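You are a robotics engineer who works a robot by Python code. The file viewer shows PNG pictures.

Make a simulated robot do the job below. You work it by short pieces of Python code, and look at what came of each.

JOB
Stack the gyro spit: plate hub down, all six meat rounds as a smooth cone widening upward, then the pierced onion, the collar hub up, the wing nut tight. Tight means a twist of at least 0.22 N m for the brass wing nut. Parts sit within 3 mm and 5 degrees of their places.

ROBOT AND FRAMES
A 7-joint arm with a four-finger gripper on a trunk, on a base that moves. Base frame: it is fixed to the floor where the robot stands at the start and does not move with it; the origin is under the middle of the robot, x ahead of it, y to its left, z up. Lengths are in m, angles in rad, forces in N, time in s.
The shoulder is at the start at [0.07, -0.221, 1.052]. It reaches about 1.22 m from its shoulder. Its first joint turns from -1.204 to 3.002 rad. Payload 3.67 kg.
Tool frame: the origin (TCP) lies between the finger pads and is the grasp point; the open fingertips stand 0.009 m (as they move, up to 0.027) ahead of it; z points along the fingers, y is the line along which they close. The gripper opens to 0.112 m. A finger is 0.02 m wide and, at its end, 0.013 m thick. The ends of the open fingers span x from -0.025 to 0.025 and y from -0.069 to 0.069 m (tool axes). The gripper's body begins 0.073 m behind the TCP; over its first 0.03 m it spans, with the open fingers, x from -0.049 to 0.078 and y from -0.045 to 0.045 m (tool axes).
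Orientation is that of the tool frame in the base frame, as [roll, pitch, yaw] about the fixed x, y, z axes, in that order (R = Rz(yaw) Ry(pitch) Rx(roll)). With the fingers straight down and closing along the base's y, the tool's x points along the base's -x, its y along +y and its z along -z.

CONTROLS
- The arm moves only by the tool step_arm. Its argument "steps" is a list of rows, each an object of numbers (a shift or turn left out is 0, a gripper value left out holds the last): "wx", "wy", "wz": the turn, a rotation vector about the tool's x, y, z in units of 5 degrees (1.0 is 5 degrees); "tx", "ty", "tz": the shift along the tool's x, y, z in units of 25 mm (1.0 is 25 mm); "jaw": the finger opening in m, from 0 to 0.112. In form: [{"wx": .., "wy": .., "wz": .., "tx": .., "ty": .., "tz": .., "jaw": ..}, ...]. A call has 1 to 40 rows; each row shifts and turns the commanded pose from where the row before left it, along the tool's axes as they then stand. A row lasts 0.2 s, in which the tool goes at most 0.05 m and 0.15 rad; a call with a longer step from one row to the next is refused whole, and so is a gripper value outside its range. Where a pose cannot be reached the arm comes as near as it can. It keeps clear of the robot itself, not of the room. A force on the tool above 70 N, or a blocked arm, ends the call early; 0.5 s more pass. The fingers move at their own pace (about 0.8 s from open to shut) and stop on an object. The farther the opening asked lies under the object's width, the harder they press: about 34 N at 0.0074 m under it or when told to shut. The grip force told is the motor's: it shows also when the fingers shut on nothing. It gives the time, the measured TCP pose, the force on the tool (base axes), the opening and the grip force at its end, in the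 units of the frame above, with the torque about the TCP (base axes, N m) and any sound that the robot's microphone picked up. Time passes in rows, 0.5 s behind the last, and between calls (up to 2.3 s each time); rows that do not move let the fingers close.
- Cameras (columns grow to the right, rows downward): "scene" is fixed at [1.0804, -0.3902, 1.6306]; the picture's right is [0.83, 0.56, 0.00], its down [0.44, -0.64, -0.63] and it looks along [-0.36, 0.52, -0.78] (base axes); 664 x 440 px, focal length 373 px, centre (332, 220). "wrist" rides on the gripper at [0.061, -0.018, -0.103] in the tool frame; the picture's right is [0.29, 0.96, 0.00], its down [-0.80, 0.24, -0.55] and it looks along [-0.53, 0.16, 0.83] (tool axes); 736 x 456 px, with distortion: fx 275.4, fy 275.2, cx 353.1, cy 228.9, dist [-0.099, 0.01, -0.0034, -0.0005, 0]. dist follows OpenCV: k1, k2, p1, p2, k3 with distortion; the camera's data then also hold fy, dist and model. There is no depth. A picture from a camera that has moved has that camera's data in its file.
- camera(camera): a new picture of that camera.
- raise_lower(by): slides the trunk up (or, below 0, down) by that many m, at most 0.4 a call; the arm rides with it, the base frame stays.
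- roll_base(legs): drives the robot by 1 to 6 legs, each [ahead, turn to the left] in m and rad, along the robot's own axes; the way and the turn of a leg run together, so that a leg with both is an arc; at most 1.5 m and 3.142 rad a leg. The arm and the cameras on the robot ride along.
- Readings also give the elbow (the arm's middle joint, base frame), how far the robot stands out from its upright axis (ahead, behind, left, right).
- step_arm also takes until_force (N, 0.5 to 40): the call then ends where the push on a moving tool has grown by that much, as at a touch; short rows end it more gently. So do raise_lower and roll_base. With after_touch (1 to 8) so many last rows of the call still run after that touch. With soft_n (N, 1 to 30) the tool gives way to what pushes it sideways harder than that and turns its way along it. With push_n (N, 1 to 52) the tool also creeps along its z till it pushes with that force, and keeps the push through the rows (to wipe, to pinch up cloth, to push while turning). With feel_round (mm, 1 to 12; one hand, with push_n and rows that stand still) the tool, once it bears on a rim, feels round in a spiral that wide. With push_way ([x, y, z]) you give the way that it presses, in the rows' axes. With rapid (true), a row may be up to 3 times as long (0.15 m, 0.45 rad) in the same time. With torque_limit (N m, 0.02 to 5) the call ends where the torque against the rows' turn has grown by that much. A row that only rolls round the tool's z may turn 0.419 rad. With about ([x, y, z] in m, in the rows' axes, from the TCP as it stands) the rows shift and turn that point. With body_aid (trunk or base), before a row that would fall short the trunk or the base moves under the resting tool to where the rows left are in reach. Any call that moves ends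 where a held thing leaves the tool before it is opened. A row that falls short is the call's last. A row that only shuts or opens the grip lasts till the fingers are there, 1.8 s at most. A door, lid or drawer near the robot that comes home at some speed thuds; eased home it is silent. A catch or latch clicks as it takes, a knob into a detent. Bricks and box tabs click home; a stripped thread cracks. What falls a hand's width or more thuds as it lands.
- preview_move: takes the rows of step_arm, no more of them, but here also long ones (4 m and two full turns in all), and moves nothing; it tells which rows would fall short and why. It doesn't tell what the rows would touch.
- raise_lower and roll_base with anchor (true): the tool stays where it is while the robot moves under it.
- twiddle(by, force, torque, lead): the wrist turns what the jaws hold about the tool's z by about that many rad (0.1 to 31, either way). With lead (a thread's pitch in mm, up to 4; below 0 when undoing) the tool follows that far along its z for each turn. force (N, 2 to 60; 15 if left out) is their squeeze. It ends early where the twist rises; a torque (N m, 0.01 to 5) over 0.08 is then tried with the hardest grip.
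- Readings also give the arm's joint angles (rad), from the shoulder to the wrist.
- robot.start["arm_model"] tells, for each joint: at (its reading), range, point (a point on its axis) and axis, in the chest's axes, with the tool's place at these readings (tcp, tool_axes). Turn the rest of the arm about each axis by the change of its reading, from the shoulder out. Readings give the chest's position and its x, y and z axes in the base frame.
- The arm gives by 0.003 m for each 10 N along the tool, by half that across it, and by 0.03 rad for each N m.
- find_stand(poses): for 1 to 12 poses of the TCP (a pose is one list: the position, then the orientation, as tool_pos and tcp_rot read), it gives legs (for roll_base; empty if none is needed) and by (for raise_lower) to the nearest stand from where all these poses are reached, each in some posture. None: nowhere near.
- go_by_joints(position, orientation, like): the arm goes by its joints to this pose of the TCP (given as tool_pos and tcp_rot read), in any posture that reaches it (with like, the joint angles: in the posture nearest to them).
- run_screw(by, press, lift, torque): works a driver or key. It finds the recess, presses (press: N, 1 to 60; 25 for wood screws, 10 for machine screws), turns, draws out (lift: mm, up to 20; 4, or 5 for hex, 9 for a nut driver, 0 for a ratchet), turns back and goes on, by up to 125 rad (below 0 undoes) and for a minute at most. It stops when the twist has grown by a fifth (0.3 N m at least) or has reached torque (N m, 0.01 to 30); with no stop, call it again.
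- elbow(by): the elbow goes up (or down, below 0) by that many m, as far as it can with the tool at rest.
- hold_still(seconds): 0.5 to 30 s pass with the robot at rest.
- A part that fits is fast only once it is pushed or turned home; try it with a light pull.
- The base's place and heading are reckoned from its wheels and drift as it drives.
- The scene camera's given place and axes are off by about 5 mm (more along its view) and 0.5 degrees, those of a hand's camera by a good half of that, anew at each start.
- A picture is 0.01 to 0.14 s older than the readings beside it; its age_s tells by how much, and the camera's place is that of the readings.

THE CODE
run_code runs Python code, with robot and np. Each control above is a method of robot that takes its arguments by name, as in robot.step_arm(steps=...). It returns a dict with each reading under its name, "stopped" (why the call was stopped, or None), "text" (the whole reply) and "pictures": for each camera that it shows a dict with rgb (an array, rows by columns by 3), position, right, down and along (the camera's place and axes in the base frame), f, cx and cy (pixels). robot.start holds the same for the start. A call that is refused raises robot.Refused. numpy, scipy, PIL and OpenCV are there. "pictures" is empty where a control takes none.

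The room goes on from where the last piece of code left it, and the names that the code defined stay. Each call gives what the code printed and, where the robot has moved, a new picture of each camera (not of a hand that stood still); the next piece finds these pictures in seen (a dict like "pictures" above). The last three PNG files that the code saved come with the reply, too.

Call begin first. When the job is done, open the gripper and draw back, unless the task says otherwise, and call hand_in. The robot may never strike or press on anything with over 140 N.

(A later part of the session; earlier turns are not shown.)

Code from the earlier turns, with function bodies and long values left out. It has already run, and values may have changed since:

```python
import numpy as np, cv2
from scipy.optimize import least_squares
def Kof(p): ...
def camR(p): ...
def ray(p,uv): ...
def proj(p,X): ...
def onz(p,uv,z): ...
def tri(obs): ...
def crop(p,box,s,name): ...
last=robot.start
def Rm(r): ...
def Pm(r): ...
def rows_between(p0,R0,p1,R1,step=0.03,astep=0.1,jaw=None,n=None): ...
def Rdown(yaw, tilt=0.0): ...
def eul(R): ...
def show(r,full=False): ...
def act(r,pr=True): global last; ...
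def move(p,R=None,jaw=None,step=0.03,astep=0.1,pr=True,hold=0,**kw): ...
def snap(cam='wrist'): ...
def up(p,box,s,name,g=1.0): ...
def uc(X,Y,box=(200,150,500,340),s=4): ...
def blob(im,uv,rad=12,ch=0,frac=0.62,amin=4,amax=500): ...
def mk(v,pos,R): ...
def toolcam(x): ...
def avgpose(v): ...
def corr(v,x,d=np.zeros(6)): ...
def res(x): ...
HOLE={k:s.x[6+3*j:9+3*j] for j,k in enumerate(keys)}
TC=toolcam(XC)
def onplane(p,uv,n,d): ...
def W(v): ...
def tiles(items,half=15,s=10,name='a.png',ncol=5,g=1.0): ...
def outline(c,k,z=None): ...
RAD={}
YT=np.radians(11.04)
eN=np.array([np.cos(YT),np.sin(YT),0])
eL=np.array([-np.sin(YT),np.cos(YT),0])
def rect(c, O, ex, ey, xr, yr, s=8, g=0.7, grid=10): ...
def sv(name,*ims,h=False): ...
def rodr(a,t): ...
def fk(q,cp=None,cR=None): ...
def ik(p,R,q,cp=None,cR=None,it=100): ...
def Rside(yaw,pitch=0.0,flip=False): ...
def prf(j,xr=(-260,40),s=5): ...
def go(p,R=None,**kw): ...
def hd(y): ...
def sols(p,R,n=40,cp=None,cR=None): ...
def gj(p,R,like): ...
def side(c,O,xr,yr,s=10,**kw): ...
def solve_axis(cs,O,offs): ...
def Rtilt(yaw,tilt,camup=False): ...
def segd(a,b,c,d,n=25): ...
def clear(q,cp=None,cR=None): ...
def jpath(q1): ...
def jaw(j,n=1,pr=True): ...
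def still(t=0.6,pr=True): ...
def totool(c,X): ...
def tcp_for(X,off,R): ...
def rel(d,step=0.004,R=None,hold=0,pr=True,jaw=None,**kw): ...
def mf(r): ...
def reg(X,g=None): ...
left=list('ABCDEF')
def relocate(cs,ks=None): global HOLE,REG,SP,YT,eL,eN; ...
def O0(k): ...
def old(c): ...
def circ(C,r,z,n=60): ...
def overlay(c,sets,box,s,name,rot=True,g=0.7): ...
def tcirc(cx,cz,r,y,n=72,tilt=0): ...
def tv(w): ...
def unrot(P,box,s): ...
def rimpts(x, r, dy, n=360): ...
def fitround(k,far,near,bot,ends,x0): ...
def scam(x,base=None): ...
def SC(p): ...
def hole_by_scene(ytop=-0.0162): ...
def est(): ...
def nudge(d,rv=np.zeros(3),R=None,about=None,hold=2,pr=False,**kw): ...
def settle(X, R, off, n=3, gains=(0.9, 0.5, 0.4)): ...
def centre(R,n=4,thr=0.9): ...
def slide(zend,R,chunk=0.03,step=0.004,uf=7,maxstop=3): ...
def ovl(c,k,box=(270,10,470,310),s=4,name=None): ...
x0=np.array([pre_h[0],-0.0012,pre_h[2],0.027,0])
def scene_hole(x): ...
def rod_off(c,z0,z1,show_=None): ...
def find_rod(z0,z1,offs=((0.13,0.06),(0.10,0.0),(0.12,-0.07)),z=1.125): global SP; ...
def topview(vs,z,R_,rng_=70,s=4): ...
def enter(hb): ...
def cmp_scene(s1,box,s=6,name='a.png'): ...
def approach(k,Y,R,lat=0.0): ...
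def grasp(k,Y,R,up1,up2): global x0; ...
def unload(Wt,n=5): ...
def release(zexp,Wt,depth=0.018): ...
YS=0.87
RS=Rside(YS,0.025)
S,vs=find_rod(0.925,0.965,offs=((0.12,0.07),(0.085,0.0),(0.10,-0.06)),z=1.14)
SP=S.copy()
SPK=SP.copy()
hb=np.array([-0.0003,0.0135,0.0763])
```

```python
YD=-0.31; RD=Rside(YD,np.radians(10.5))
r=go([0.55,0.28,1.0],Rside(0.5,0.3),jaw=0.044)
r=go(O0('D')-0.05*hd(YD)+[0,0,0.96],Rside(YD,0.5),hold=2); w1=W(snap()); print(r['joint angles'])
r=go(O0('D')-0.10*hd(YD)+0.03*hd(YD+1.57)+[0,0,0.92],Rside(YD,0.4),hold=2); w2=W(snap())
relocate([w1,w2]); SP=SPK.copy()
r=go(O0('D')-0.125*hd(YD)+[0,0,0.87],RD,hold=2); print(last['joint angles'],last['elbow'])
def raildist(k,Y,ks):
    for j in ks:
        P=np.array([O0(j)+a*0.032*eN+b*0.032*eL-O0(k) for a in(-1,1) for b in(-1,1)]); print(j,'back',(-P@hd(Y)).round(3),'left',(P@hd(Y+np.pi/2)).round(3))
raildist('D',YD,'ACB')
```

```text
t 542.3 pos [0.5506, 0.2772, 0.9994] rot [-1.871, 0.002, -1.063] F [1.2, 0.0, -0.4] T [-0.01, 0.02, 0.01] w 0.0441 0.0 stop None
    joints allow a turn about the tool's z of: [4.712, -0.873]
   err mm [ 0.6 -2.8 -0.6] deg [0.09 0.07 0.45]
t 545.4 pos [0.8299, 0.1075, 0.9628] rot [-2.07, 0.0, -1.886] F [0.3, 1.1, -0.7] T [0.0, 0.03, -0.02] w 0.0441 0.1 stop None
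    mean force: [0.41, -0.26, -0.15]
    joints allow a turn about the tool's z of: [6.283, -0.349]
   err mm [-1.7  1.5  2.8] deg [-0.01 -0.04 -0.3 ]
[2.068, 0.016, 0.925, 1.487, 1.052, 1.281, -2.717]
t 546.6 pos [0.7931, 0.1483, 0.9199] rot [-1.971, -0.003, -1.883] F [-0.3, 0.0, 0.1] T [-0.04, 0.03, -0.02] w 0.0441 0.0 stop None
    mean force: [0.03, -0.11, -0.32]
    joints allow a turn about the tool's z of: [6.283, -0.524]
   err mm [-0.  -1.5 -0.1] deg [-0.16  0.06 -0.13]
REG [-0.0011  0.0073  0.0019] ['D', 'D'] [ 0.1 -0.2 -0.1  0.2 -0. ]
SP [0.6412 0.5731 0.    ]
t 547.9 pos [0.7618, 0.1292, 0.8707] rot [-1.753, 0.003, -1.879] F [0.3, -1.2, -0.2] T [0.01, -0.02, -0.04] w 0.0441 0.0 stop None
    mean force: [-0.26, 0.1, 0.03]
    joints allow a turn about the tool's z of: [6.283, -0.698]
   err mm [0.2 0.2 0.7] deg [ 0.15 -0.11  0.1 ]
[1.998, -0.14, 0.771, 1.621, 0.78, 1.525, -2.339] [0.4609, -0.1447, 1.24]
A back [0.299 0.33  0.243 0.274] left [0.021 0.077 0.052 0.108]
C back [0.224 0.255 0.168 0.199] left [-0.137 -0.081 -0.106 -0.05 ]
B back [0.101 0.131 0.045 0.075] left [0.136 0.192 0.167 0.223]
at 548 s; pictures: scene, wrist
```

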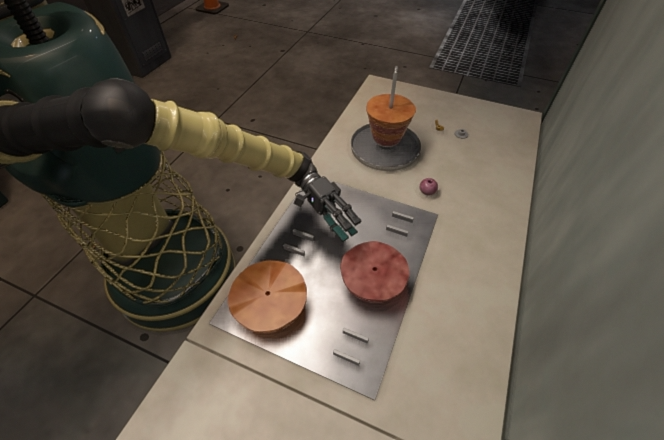

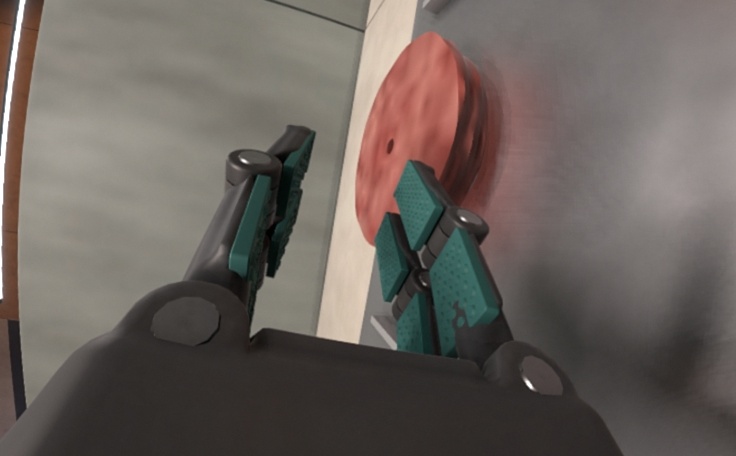

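```python
if approach('D',YD,RD):
    p,Rt,c=est(); hh=Rt.T@(np.r_[HOLE['D'][:2],0.796]-p); print(hh,'z',p[2])
    if p[2]<0.8052:
        d=hh[2]-(RAD['D']-0.008+0.025-0.024); print('go in',d)
        r=rel(d*hd(YD),R=RD,step=0.003,until_force=3,hold=3)
    p,Rt,c=est(); hh=Rt.T@(np.r_[HOLE['D'][:2],0.796]-p); print(hh); ovl(c,'D',box=(270,0,470,310),s=5,name='b.png')
```

```text
t 551.2 pos [0.766, 0.1268, 0.8131] rot [-1.749, -0.002, -1.885] F [0.1, -0.2, 0.4] T [0.01, 0.01, 0.0] w 0.0441 0.1 stop None
    joints allow a turn about the tool's z of: [6.283, -0.873]
   err mm [-0.7 -0.6  0.1] deg [-0.2  -0.24 -0.24]
settle err mm [0.7 0.4 2. ] deg [0.15 0.03 0.16]
t 555.4 pos [0.7676, 0.127, 0.8029] rot [-1.756, 0.001, -1.877] F [-0.9, -0.4, 1.2] T [0.0, 0.01, -0.01] w 0.0435 0.1 stop stopped in row 11: the force on the tool changed by as much as was asked; the commanded pose now lies on the row's line, as far along as the tool got
    joints allow a turn about the tool's z of: [6.283, -0.873]
    stopped in row 11: the force on the tool changed by as much as was asked; the commanded pose now lies on the row's line, as far along as the tool got
touch 0.8029 [-0.9 -0.4  1.2]
t 556.2 pos [0.7671, 0.1269, 0.8033] rot [-1.756, 0.003, -1.877] F [-0.5, 0.2, -0.5] T [0.03, -0.03, 0.02] w 0.0441 0.1 stop None
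    mean force: [-0.1, 0.06, 0.05]
    joints allow a turn about the tool's z of: [6.283, -0.873]
[-0.1   0.06  0.05]
[-0.     -0.0153  0.1183] z 0.8027273977135091
go in 0.0386476987626317
t 559.6 pos [0.8035, 0.1148, 0.8026] rot [-1.756, 0.003, -1.877] F [-0.5, -0.2, 0.0] T [0.0, -0.02, -0.04] w 0.0441 0.1 stop None
    mean force: [-0.1, 0.09, 0.53]
    joints allow a turn about the tool's z of: [6.283, -0.873]
[-0.0001 -0.0082  0.0805]
at 560 s; pictures: scene, wrist, b.png
```

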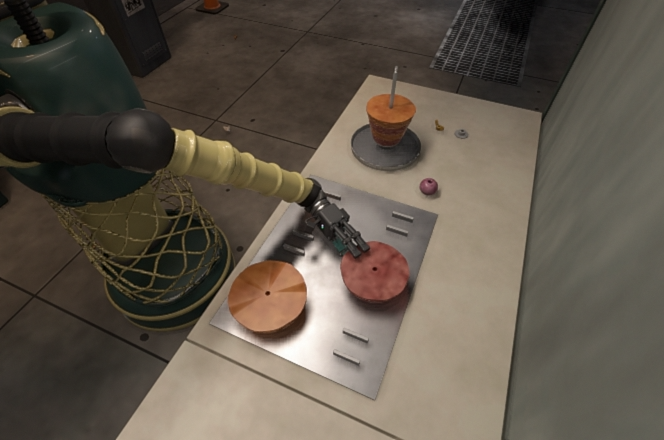

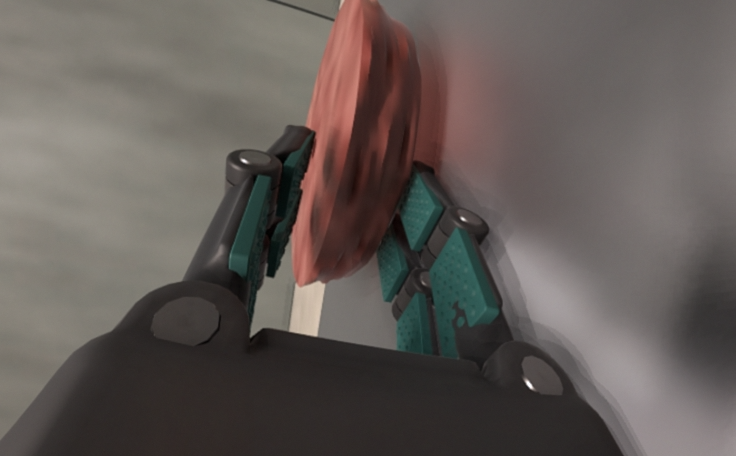

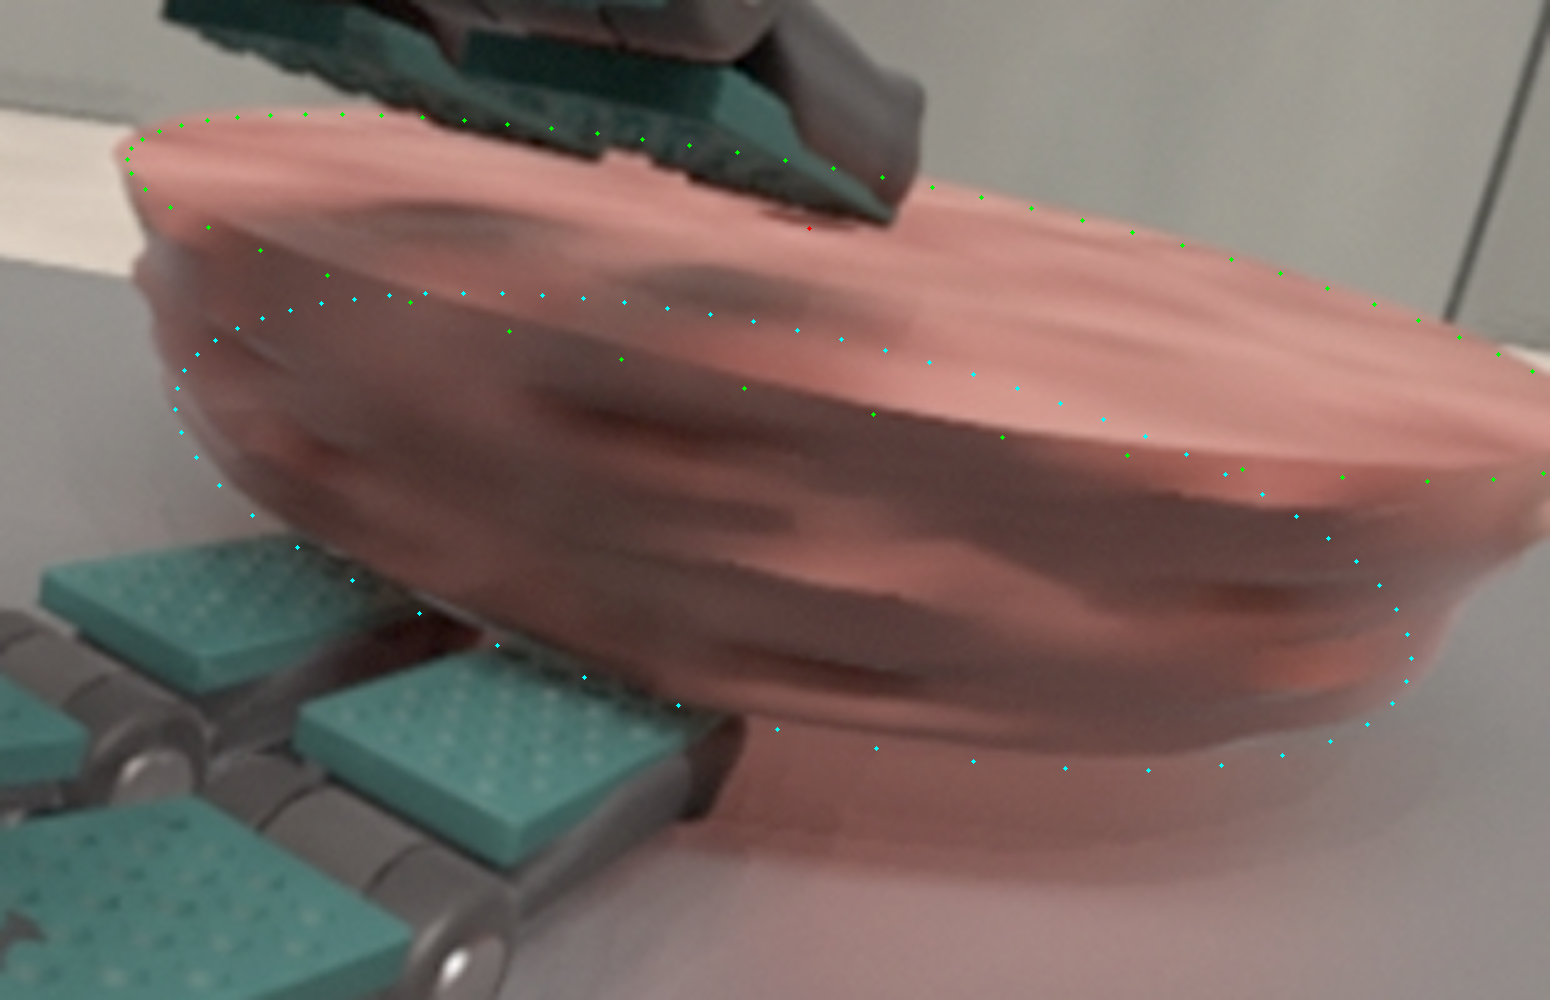

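```python
w=grasp('D',YD,RD,0.008,0.004); scene_hole(x0)
```

```text
[-0.0001 -0.0082  0.0805]
t 561.6 pos [0.8033, 0.1161, 0.8108] rot [-1.76, -0.006, -1.879] F [0.1, 0.1, -1.4] T [-0.06, 0.0, 0.0] w 0.0381 1.5 stop None
    joints allow a turn about the tool's z of: [6.283, -0.873]
t 563.0 pos [0.8027, 0.1157, 0.8159] rot [-1.757, 0.0, -1.879] F [0.8, -0.3, -2.3] T [-0.04, 0.02, -0.02] w 0.0337 1.6 stop None
    joints allow a turn about the tool's z of: [6.283, -0.873]
t 563.9 pos [0.8028, 0.1157, 0.8163] rot [-1.755, -0.003, -1.876] F [-0.7, -0.6, 0.1] T [-0.08, -0.03, -0.07] w 0.0303 34.1 stop None
    mean force: [-0.19, -0.1, -0.56]
    joints allow a turn about the tool's z of: [6.283, -0.873]
t 566.6 pos [0.8028, 0.117, 0.8535] rot [-1.757, -0.001, -1.877] F [-0.6, 0.6, -5.8] T [0.16, 0.51, 0.02] w 0.0299 33.6 stop None
    mean force: [-0.08, 0.0, -6.73]
    joints allow a turn about the tool's z of: [6.283, -0.698]
[-0.08  0.   -6.73]
t 569.2 pos [0.8021, 0.1162, 0.9247] rot [-1.602, -0.003, -1.886] F [-0.6, 0.5, -7.4] T [0.15, 0.56, 0.0] w 0.0299 33.6 stop None
    mean force: [-0.28, 0.17, -6.82]
    joints allow a turn about the tool's z of: [6.283, -0.698]
   err mm [-0.7 -0.8  1.2] deg [-0.14  0.12 -0.3 ]
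hole in tool [-0.0007 -0.0155  0.0866]
at 569 s; pictures: scene, wrist, a.png
```

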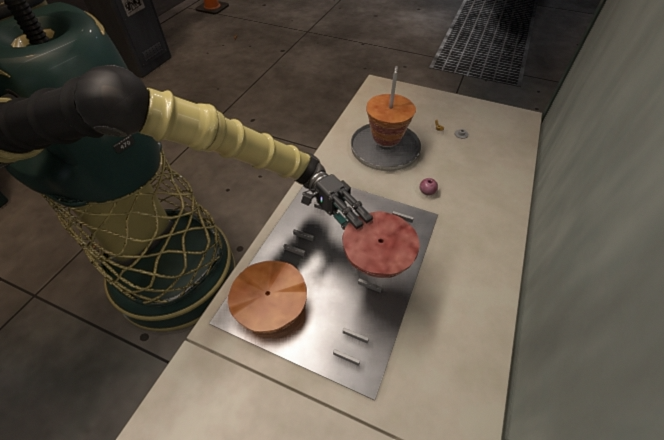

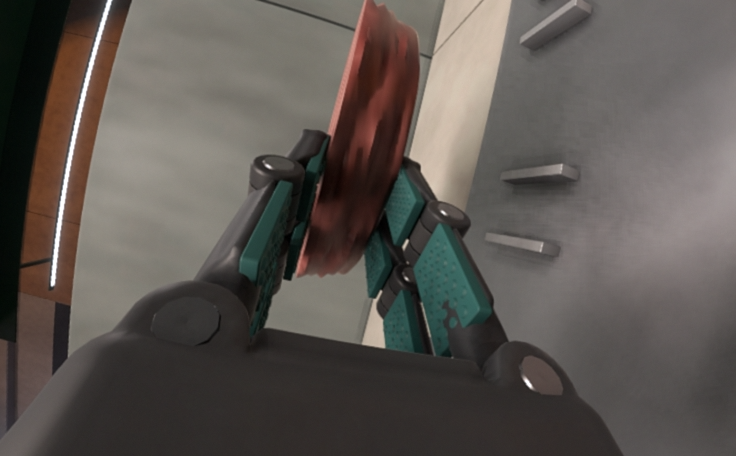

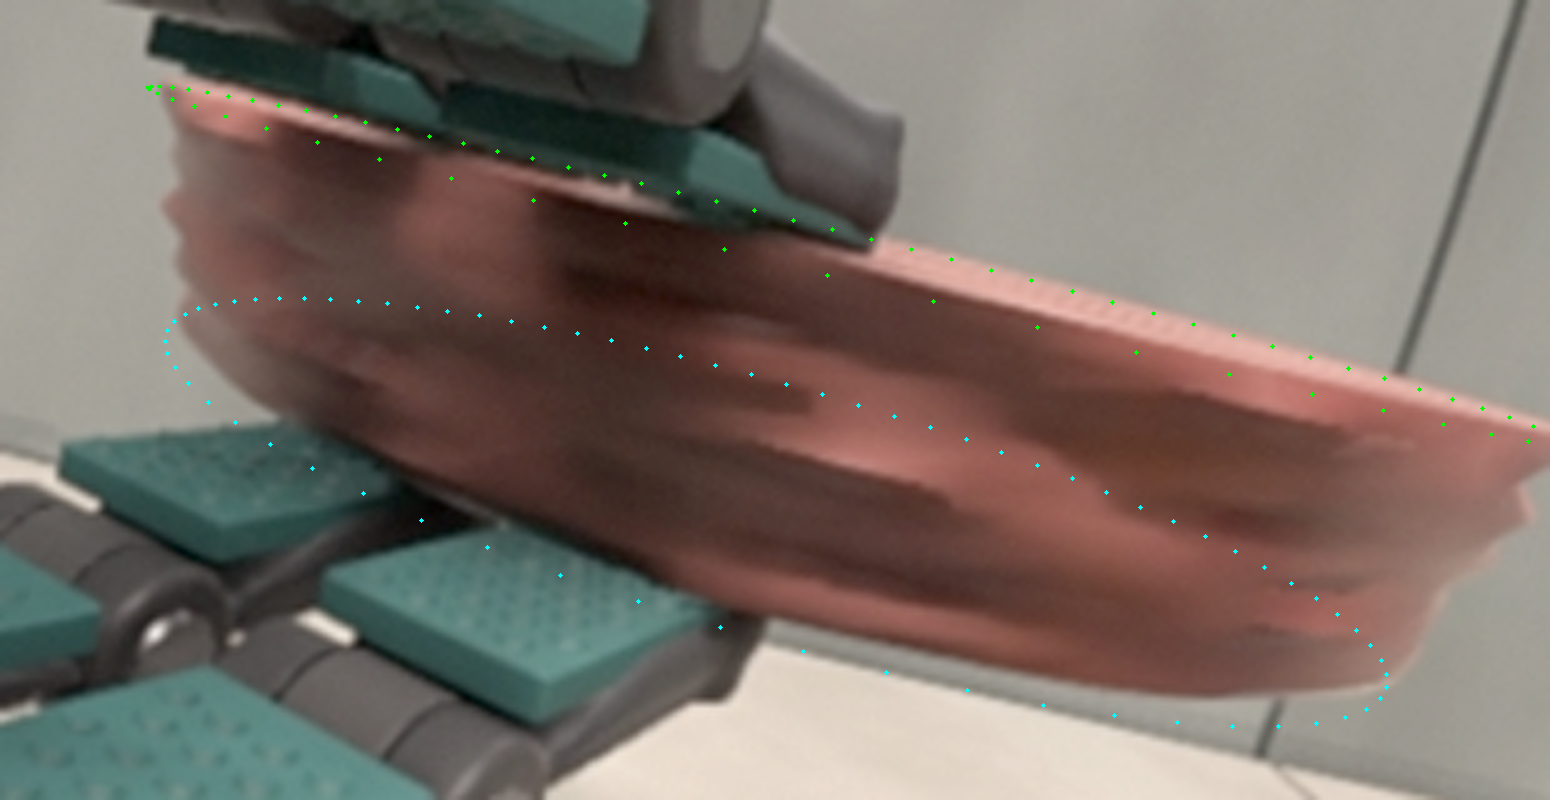

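```python
left.remove('D'); box=(280,0,440,310)
x0=np.array([-0.0005,-0.0015,0.0858,0.02,0])
def fit2(k,far,near,bot,x0):
    R1=RAD[k];R0=R1-0.008
    def dist(P,Q):
        out=[]
        for q in Q:
            i=np.argmin(np.linalg.norm(P-q,axis=1)); i=min(max(i,1),len(P)-2); t=P[i+1]-P[i-1]; t/=np.linalg.norm(t); out.append(t[0]*(q-P[i])[1]-t[1]*(q-P[i])[0])
        return out
    def res(y):
        x=np.array([x0[0],y[0],x0[2],y[1],y[2]])
        Tu=proj(TC,rimpts(x,R1,-0.015))
        i0,i1=np.argmin(Tu[:,1]),np.argmax(Tu[:,1]); U=np.roll(Tu,-i0,0);j=(i1-i0)%len(U)
        return np.r_[dist(U[:j],far),dist(U[j:],near),y[2]/0.02]
    s=least_squares(res,[x0[1],x0[3],0],x_scale=0.001); print(s.x,np.degrees(s.x[1:]),s.fun.round(1)); return np.array([x0[0],s.x[0],x0[2],s.x[1],s.x[2]])
xD=fit2('D',unrot([(900,241),(1100,295),(1300,352),(1500,410)],box,5),unrot([(350,135),(600,201),(900,272),(1100,326),(1300,377),(1480,421)],box,5),None,x0)
x0=xD
hs=[scene_hole(x0)]
for p,Y in(([0.78,0.1,1.02],0.2),([0.70,0.16,1.08],0.6),([0.56,0.33,1.115],0.87)):
    r=go(p,Rside(Y,x0[3]),step=0.015,astep=0.04,hold=3); hs.append(scene_hole(x0))
w2=snap(); overlay(tv(w2),[(rimpts(x0,RAD['D'],-0.015,72),(0,255,0)),(rimpts(x0,RAD['D']-0.008,0.015,72),(0,255,255))],box,5,'a.png');
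```

```text
[-0.0015  0.0235  0.0038] [1.3472 0.2169] [ 0.4  0.1 -0.3 -0.   0.3  0.4 -0.8 -0.1  0.1  0.2  0.2]
hole in tool [-0.0002 -0.0165  0.087 ]
t 572.6 pos [0.7815, 0.0992, 1.019] rot [-1.592, -0.001, -1.372] F [0.4, -0.5, -7.5] T [-0.09, 0.59, 0.0] w 0.0299 33.9 stop None
    mean force: [-0.3, 0.19, -6.66]
    joints allow a turn about the tool's z of: [6.283, -1.047]
   err mm [ 1.5 -0.8 -1. ] deg [-0.03 -0.14 -0.07]
hole in tool [ 0.001  -0.0165  0.0852]
t 575.5 pos [0.701, 0.1588, 1.0795] rot [-1.59, 0.001, -0.97] F [0.1, 0.2, -6.9] T [-0.32, 0.46, -0.01] w 0.0299 33.8 stop None
    mean force: [-0.07, 0.51, -6.73]
    joints allow a turn about the tool's z of: [6.283, -1.222]
   err mm [ 1.  -1.2 -0.5] deg [ 0.19 -0.17  0.05]
hole in tool [ 0.0027 -0.0165  0.0859]
t 579.3 pos [0.558, 0.3314, 1.1174] rot [-1.596, -0.003, -0.697] F [0.0, -0.2, -6.3] T [-0.41, 0.36, -0.01] w 0.0299 34.2 stop None
    mean force: [-0.17, 0.27, -6.86]
    joints allow a turn about the tool's z of: [4.712, -0.873]
   err mm [-2.   1.4  2.4] deg [-0.18 -0.07  0.22]
hole in tool [ 0.0042 -0.0165  0.0859]
at 579 s; pictures: scene, wrist, a.png
```

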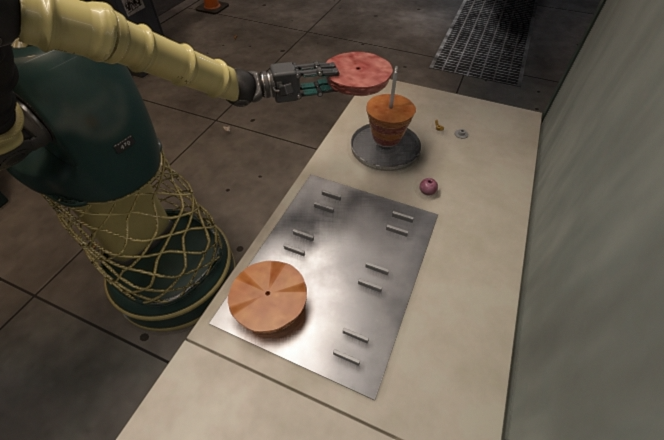

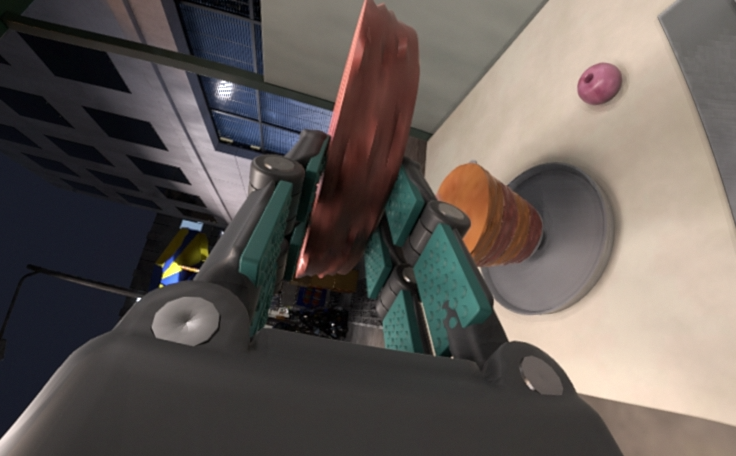

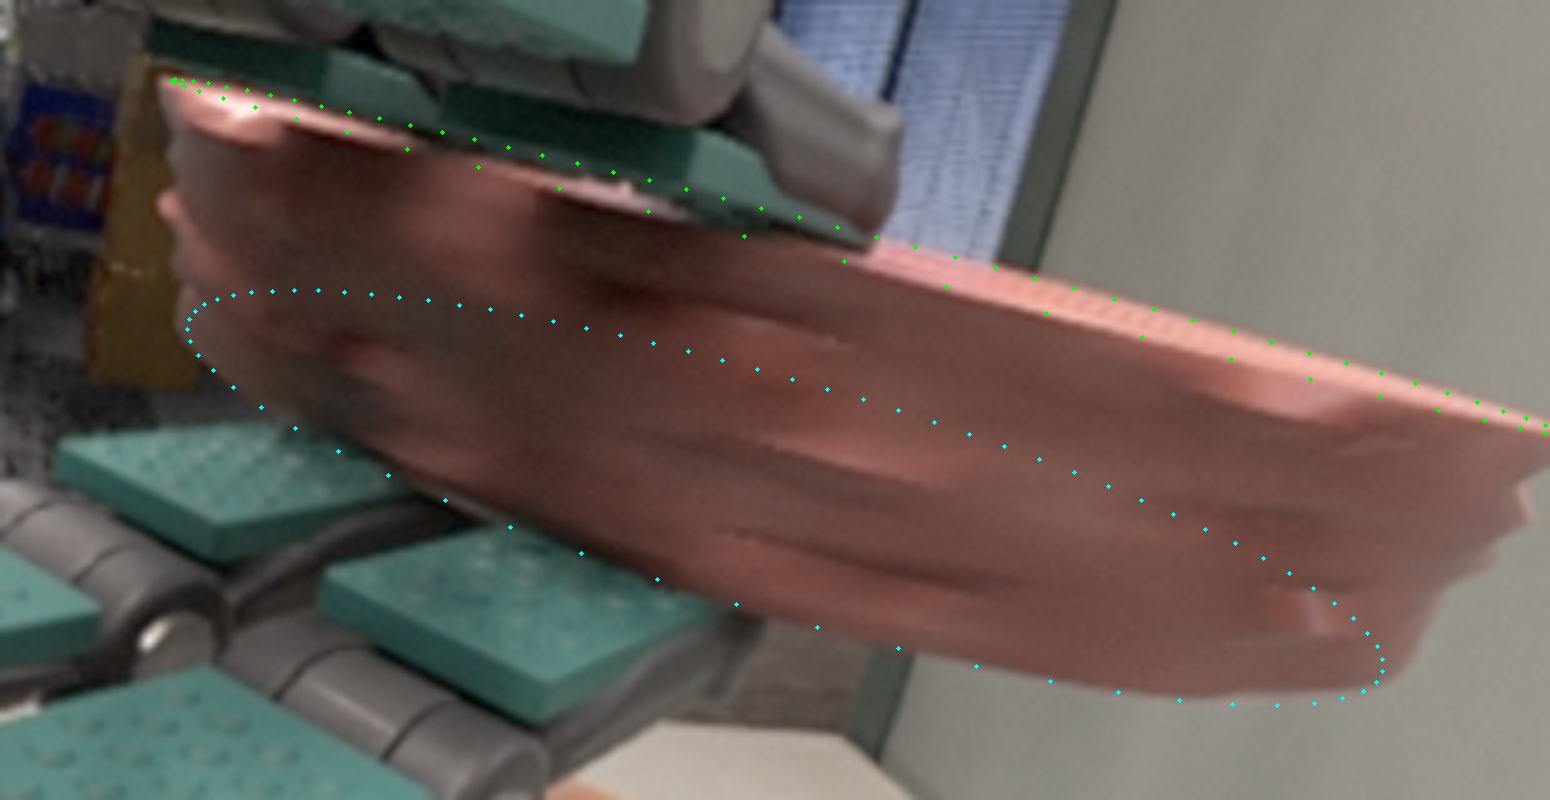

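```python
RS=Rside(YS,0.0235)
hb=np.array([0.0,0.0135,0.0861])
if enter(hb):
    ok=slide(1.01,RS,chunk=0.012,step=0.002,uf=6)
    if ok: ok=slide(0.97,RS,chunk=0.02,uf=7)
    if ok: print(release(0.9595,6.7,depth=0.019))
```

```text
t 582.4 pos [0.5806, 0.5062, 1.0968] rot [-1.598, 0.002, -0.697] F [0.2, 0.0, -7.2] T [-0.46, 0.36, -0.03] w 0.0299 33.6 stop None
    joints allow a turn about the tool's z of: [3.491, 0.0]
   err mm [-1.  -0.9 -0.7] deg [-0.09  0.22  0.22]
settle err mm [-0.7  0.3  0.2] deg [-0.28  0.07  0.16]
t 587.9 pos [0.5813, 0.508, 1.0688] rot [-1.599, -0.001, -0.699] F [0.3, -0.4, -5.6] T [-0.42, 0.38, -0.02] w 0.0299 33.6 stop None
    mean force: [0.04, 0.14, -7.03]
    joints allow a turn about the tool's z of: [3.491, 0.0]
[ 0.04  0.14 -7.03]
[0.5817, 0.5071, 1.0562] [-1.599, -0.001, -0.699] F [ 0.07  0.25 -7.21] T [-0.44, 0.38, 0.01] 0.0299 
[0.5807, 0.5074, 1.0457] [-1.599, -0.001, -0.699] F [ 0.64  0.06 -7.05] T [-0.44, 0.36, -0.02] 0.0299 
[0.5807, 0.5067, 1.0317] [-1.599, -0.001, -0.699] F [-0.26 -0.1  -7.  ] T [-0.46, 0.38, 0.02] 0.0299 
[0.5817, 0.5071, 1.0218] [-1.597, -0.001, -0.699] F [ 0.84  0.75 -6.77] T [-0.42, 0.34, -0.03] 0.0299 
[0.5825, 0.5067, 1.0098] [-1.599, -0.001, -0.699] F [ 0.5   0.15 -7.04] T [-0.47, 0.4, -0.02] 0.0299 
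[0.5814, 0.5061, 0.9886] [-1.599, -0.001, -0.699] F [-0.18 -0.29 -6.77] T [-0.45, 0.38, -0.02] 0.0299 
[0.5816, 0.5072, 0.9701] [-1.597, -0.001, -0.699] F [ 0.71  1.04 -6.64] T [-0.4, 0.36, -0.03] 0.0299 
touch z 0.9599 expected 0.9595 [0.5, 0.3, -4.0] True
   raised 0.9639 [-0.31 -0.42 -7.3 ]
   load [ 0.4  -1.11 -6.94] 0.9635 0.0371
   load [ 1.07 -2.01 -8.78] 0.9635 0.0371
   load [ 1.1  -0.19 -7.43] 0.9634 0.0369
   load [-0.91 -0.86 -4.47] 0.9631 0.0365
   out [0.5655 0.4851 0.9597] [-0.27 -0.25 -0.04] False
t 620.3 pos [0.5569, 0.4755, 0.961] rot [-1.595, 0.0, -0.698] F [0.0, -0.4, -0.2] T [-0.01, -0.01, 0.03] w 0.036 0.1 stop None
    mean force: [-0.27, 0.02, 0.05]
    joints allow a turn about the tool's z of: [3.491, -0.349]
t 621.9 pos [0.5189, 0.4319, 0.9797] rot [-1.595, 0.0, -0.698] F [0.6, 0.9, -0.2] T [-0.01, 0.0, 0.04] w 0.06 0.0 stop None
    mean force: [-0.25, -0.39, 0.05]
    joints allow a turn about the tool's z of: [3.665, -0.524]
True
at 622 s; pictures: scene, wrist, a.png
```

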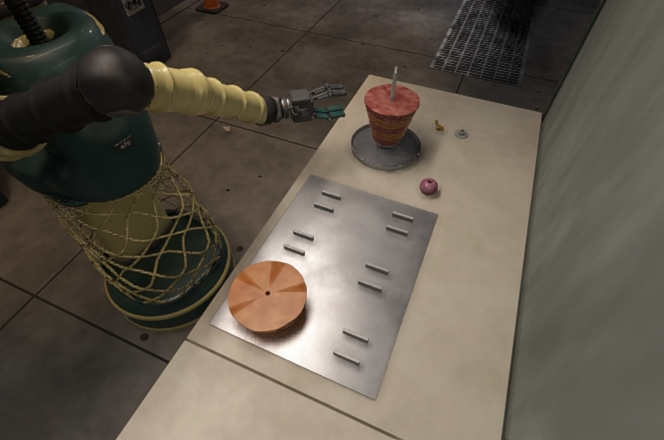

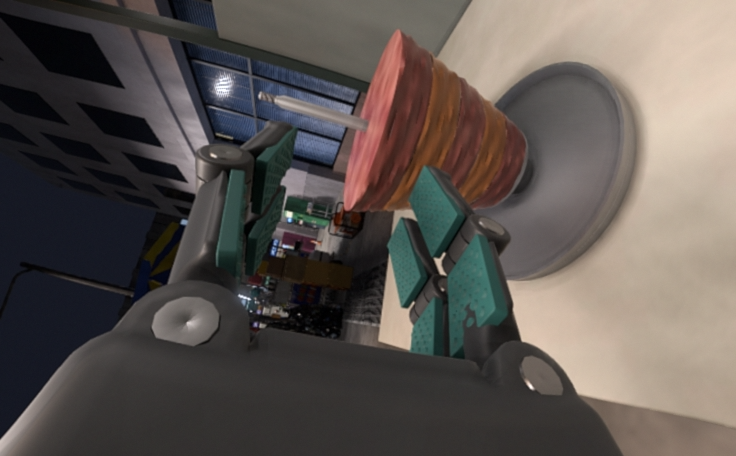

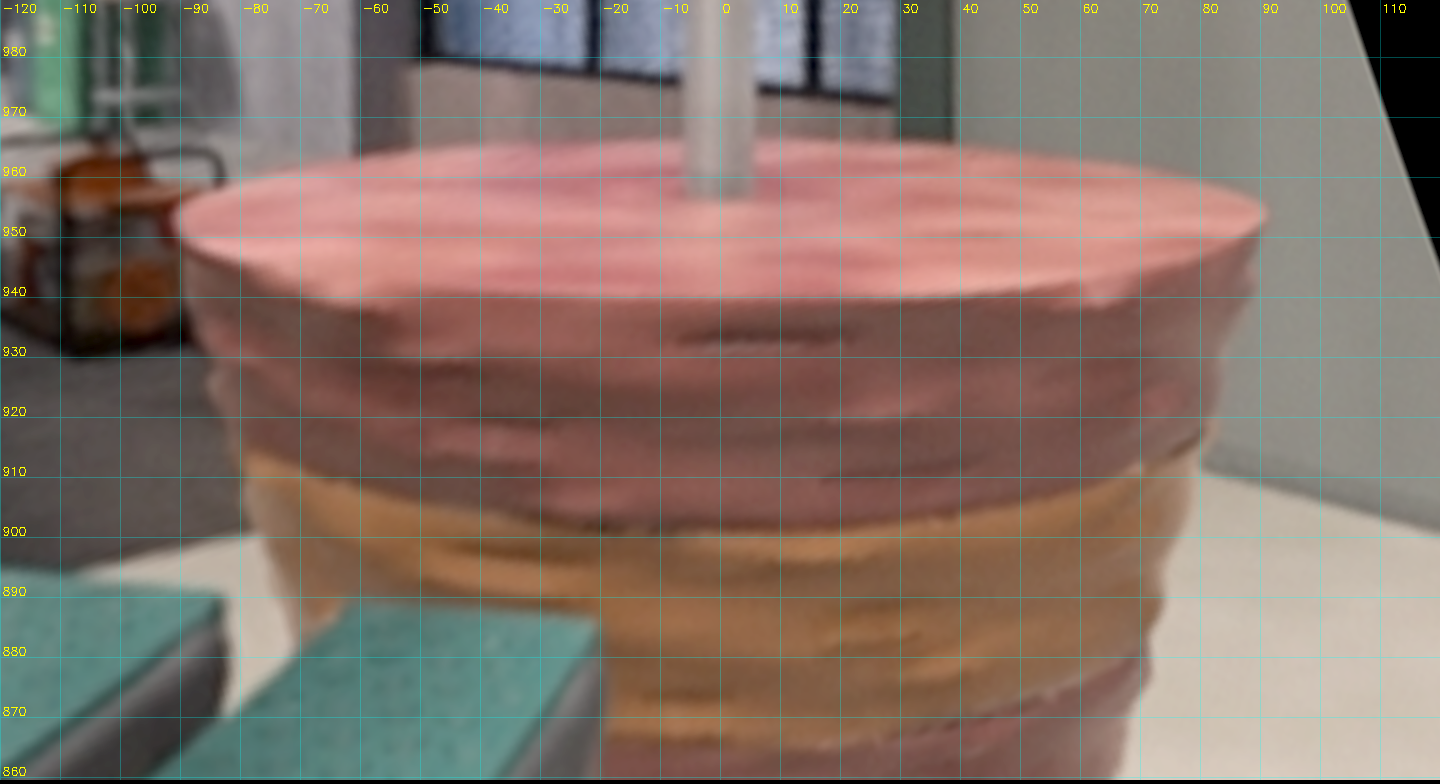

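```python
YE=YT; RE=Rside(YE,np.radians(7.5))
r=go([0.55,0.28,1.02],Rside(0.6,0.3),jaw=0.044)
r=go(O0('E')-0.03*hd(YE)+[0,0,0.96],Rside(YE,0.5),hold=2); w1=W(snap()); print(r['joint angles'])
r=go(O0('E')-0.08*hd(YE)+0.03*hd(YE+1.57)+[0,0,0.92],Rside(YE,0.35),hold=2); w2=W(snap()); print(r['joint angles'])
relocate([w1,w2]); SP=SPK.copy()
r=go(O0('E')-0.128*hd(YE)+[0,0,0.87],RE,hold=2); print(last['joint angles'],last['elbow'])
approach('E',YE,RE)
p,Rt,c=est(); hh=Rt.T@(np.r_[HOLE['E'][:2],0.796]-p); print(hh,'z',p[2]); ovl(c,'E',box=(270,0,470,310),s=4,name='b.png');
```

```text
t 623.5 pos [0.5478, 0.2793, 1.0186] rot [-1.871, 0.003, -0.971] F [1.1, 0.9, 0.1] T [-0.01, -0.01, -0.01] w 0.0441 0.0 stop None
    joints allow a turn about the tool's z of: [4.887, -0.873]
   err mm [-2.2 -0.7 -1.4] deg [ 0.14  0.11 -0.01]
t 627.4 pos [0.6749, -0.1257, 0.959] rot [-2.065, -0.007, -1.377] F [0.3, 0.7, -1.2] T [0.0, 0.03, -0.03] w 0.0441 0.0 stop None
    mean force: [0.39, -0.51, -0.05]
    joints allow a turn about the tool's z of: [6.283, -1.571]
   err mm [ 2.3 -2.  -1. ] deg [-0.33 -0.4  -0.04]
[2.405, 0.557, 0.606, 2.238, 0.49, 0.876, -2.615]
t 628.6 pos [0.6185, -0.1014, 0.9239] rot [-1.921, 0.007, -1.377] F [0.4, 0.6, 0.1] T [0.0, 0.0, 0.02] w 0.0441 0.0 stop None
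    mean force: [-0.51, 0.23, 0.51]
    joints allow a turn about the tool's z of: [6.283, -1.571]
   err mm [0.7 2.5 3.9] deg [ 0.39  0.09 -0.04]
[2.269, 0.546, 0.653, 2.372, 0.248, 1.182, -2.454]
REG [0.0003 0.008  0.0019] ['E', 'E'] [-0.6  0.3  0.6 -0.3 -0. ]
SP [0.6426 0.5737 0.    ]
t 629.7 pos [0.5752, -0.1439, 0.8723] rot [-1.708, -0.003, -1.376] F [0.2, 0.2, 0.1] T [0.0, -0.06, -0.02] w 0.0441 0.0 stop None
    mean force: [-0.44, -0.49, 0.71]
    joints allow a turn about the tool's z of: [6.283, -1.571]
   err mm [-2.7 -1.9  2.3] deg [-0.24  0.32  0.01]
[2.094, 0.597, 0.543, 2.456, -0.162, 1.496, -2.374] [0.401, -0.5188, 1.2411]
t 632.5 pos [0.5783, -0.1409, 0.8125] rot [-1.697, -0.005, -1.377] F [-0.8, -0.1, 0.3] T [-0.03, -0.01, 0.02] w 0.0441 0.1 stop None
    joints allow a turn about the tool's z of: [6.283, -1.571]
   err mm [ 0.2  1.1 -0.5] deg [-0.23 -0.32 -0.04]
settle err mm [-0.6 -0.5  1.4] deg [-0.04  0.43  0.01]
t 636.7 pos [0.5791, -0.1423, 0.8014] rot [-1.706, 0.0, -1.373] F [-0.3, 1.7, 1.6] T [0.03, -0.02, 0.0] w 0.0438 0.0 stop stopped in row 11: the force on the tool changed by as much as was asked; the commanded pose now lies on the row's line, as far along as the tool got
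    joints allow a turn about the tool's z of: [6.283, -1.571]
    stopped in row 11: the force on the tool changed by as much as was asked; the commanded pose now lies on the row's line, as far along as the tool got
touch 0.8014 [-0.3  1.7  1.6]
t 637.7 pos [0.5763, -0.142, 0.8028] rot [-1.709, 0.0, -1.374] F [-0.3, -0.9, 0.4] T [0.05, -0.03, 0.0] w 0.0441 0.1 stop None
    mean force: [-0.03, -0.1, 0.29]
    joints allow a turn about the tool's z of: [6.283, -1.571]
[-0.03 -0.1   0.29]
[ 0.0004 -0.0109  0.1284] z 0.8029857570874194
at 638 s; pictures: scene, wrist, b.png
```

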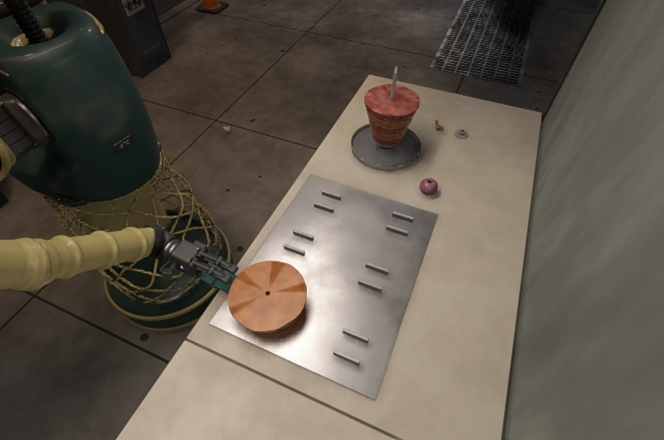

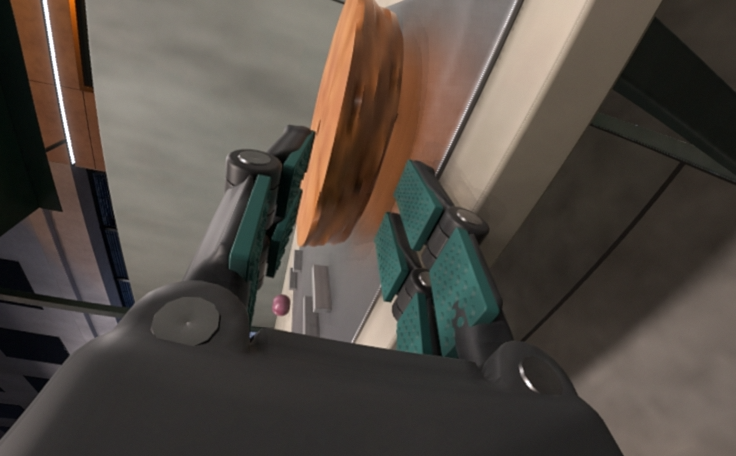

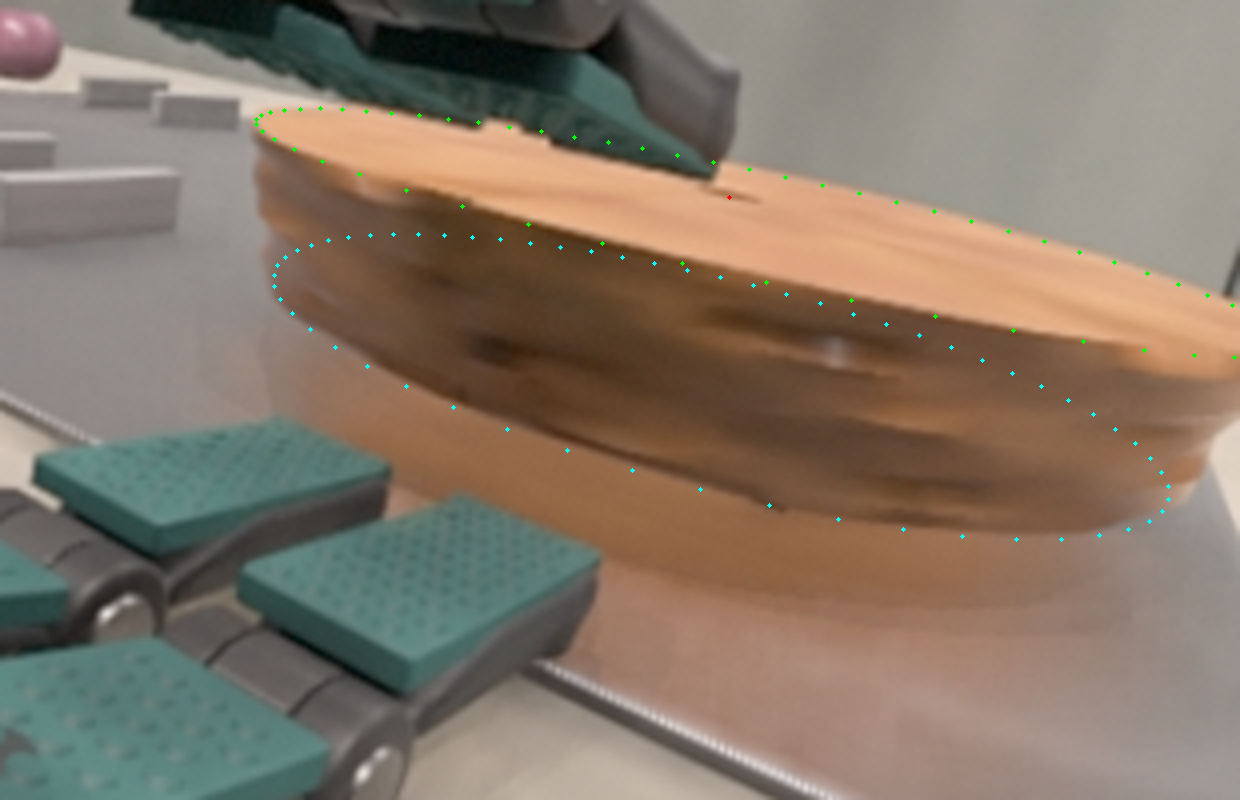

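```python
d=hh[2]-(RAD['E']-0.008+0.025-0.029); print('go in',d)
r=rel(d*hd(YE)+[0,0,-0.0004],R=RE,step=0.003,until_force=3,hold=3)
p,Rt,c=est(); hh=Rt.T@(np.r_[HOLE['E'][:2],0.796]-p); print(hh); ovl(c,'E',box=(270,0,470,310),s=5,name='b.png')
if hh[2]<0.088:
    w=grasp('E',YE,RE,0.004,0.002); scene_hole(x0)
```

```text
go in 0.0456901803273263
t 639.5 pos [0.5905, -0.1398, 0.8027] rot [-1.705, -0.001, -1.373] F [0.7, -0.5, 0.7] T [-0.01, 0.0, 0.01] w 0.0433 0.1 stop stopped in row 6: the force on the tool changed by as much as was asked; the commanded pose now lies on the row's line, as far along as the tool got
    joints allow a turn about the tool's z of: [6.283, -1.571]
    stopped in row 6: the force on the tool changed by as much as was asked; the commanded pose now lies on the row's line, as far along as the tool got
[-0.0005 -0.0093  0.1152]
at 639 s; pictures: scene, wrist, b.png
```

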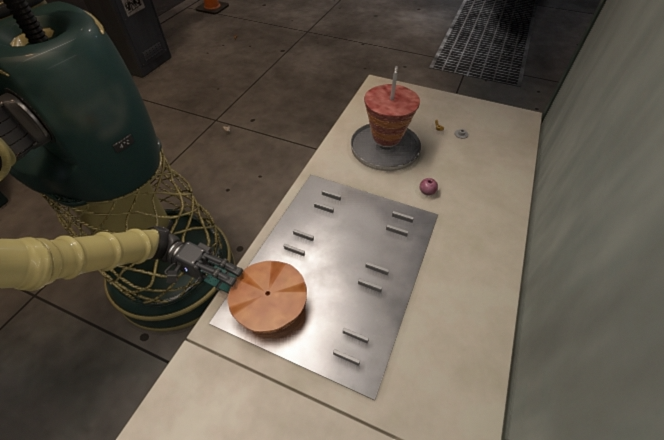

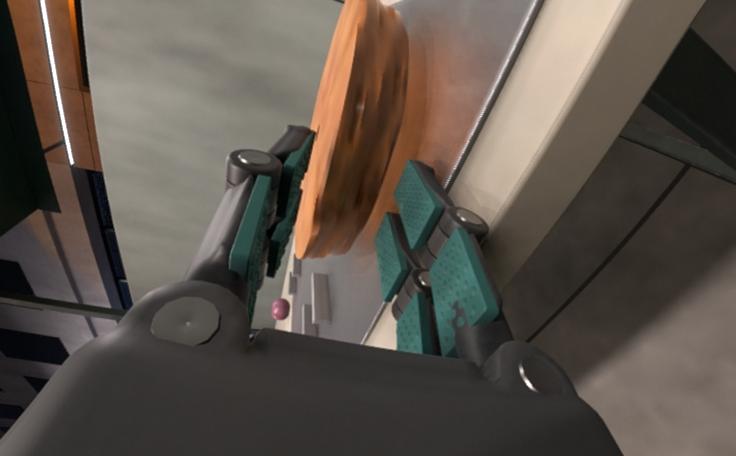

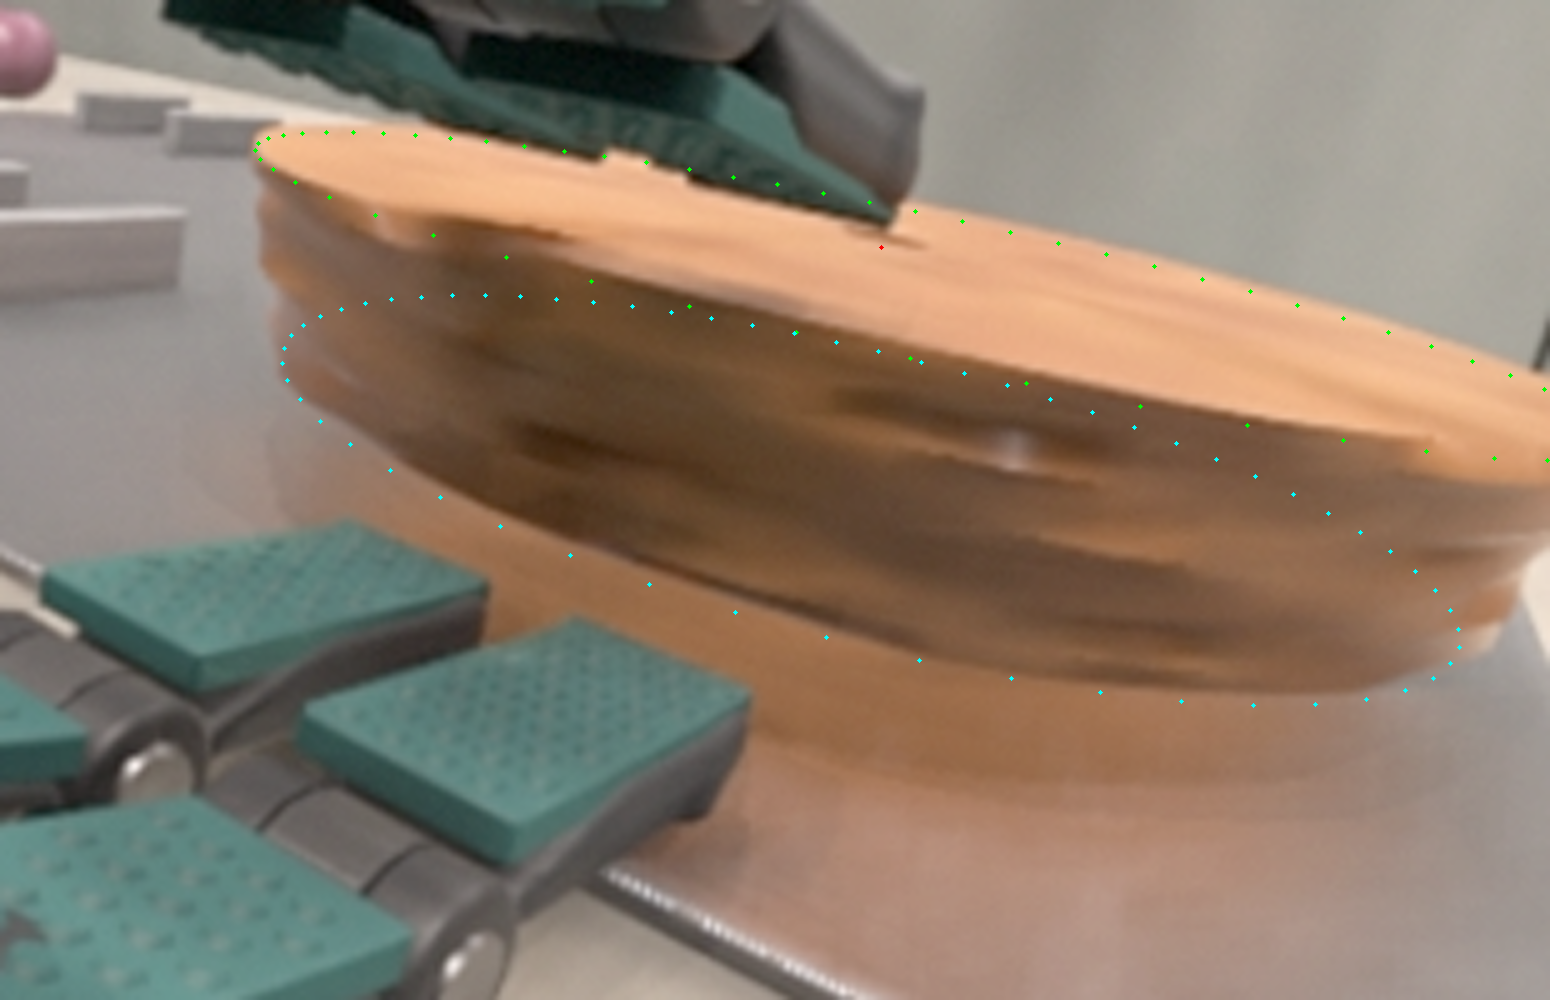

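```python
r=rel([0,0,0.0009],R=RE,hold=2)
d=hh[2]-(RAD['E']-0.008+0.025-0.029); print('go in',d)
r=rel(d*hd(YE),R=RE,step=0.003,until_force=4,hold=3)
p,Rt,c=est(); hh=Rt.T@(np.r_[HOLE['E'][:2],0.796]-p); print(hh); ovl(c,'E',box=(270,0,470,310),s=5,name='b.png')
if hh[2]<0.088:
    w=grasp('E',YE,RE,0.004,0.002); scene_hole(x0)
```

```text
t 640.2 pos [0.5909, -0.1407, 0.8029] rot [-1.71, -0.001, -1.375] F [-0.6, 0.9, 0.8] T [0.0, -0.01, 0.01] w 0.044 0.0 stop None
    mean force: [0.32, -0.32, -0.21]
    joints allow a turn about the tool's z of: [6.283, -1.571]
go in 0.03246996288200486
t 643.2 pos [0.6209, -0.133, 0.8031] rot [-1.71, -0.001, -1.375] F [-1.4, 0.9, 0.7] T [-0.01, 0.07, 0.02] w 0.0434 0.1 stop None
    mean force: [-1.12, 0.08, 1.59]
    joints allow a turn about the tool's z of: [6.283, -1.571]
[ 0.0001 -0.0055  0.0839]
[ 0.0001 -0.0055  0.0839]
t 645.1 pos [0.6225, -0.1347, 0.8073] rot [-1.709, 0.001, -1.375] F [0.8, 0.6, -2.9] T [0.02, -0.03, -0.01] w 0.038 1.2 stop None
    joints allow a turn about the tool's z of: [6.283, -1.571]
t 646.2 pos [0.6213, -0.1323, 0.8091] rot [-1.71, 0.001, -1.376] F [0.1, -1.2, -1.5] T [0.01, -0.02, -0.01] w 0.0331 0.9 stop None
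    joints allow a turn about the tool's z of: [6.283, -1.571]
t 647.2 pos [0.6222, -0.133, 0.8098] rot [-1.703, 0.001, -1.373] F [-1.4, 0.6, 0.1] T [0.0, -0.18, 0.06] w 0.0301 33.6 stop None
    mean force: [-0.52, 0.23, -0.71]
    joints allow a turn about the tool's z of: [6.283, -1.571]
t 650.1 pos [0.6219, -0.133, 0.849] rot [-1.707, 0.004, -1.374] F [-1.3, 0.0, -7.8] T [-0.16, 0.69, -0.03] w 0.0301 33.8 stop None
    mean force: [0.09, 0.0, -7.46]
    joints allow a turn about the tool's z of: [6.283, -1.571]
[ 0.09  0.   -7.46]
t 652.5 pos [0.623, -0.1334, 0.9196] rot [-1.597, -0.003, -1.377] F [0.2, 0.1, -9.5] T [-0.11, 0.68, -0.02] w 0.0301 34.0 stop None
    mean force: [0.35, 0.03, -7.98]
    joints allow a turn about the tool's z of: [6.283, -1.571]
   err mm [ 1.1 -0.4  0.6] deg [-0.13 -0.25 -0.04]
hole in tool [ 0.0014 -0.0155  0.0876]
at 653 s; pictures: scene, wrist, b.png, a.png
```

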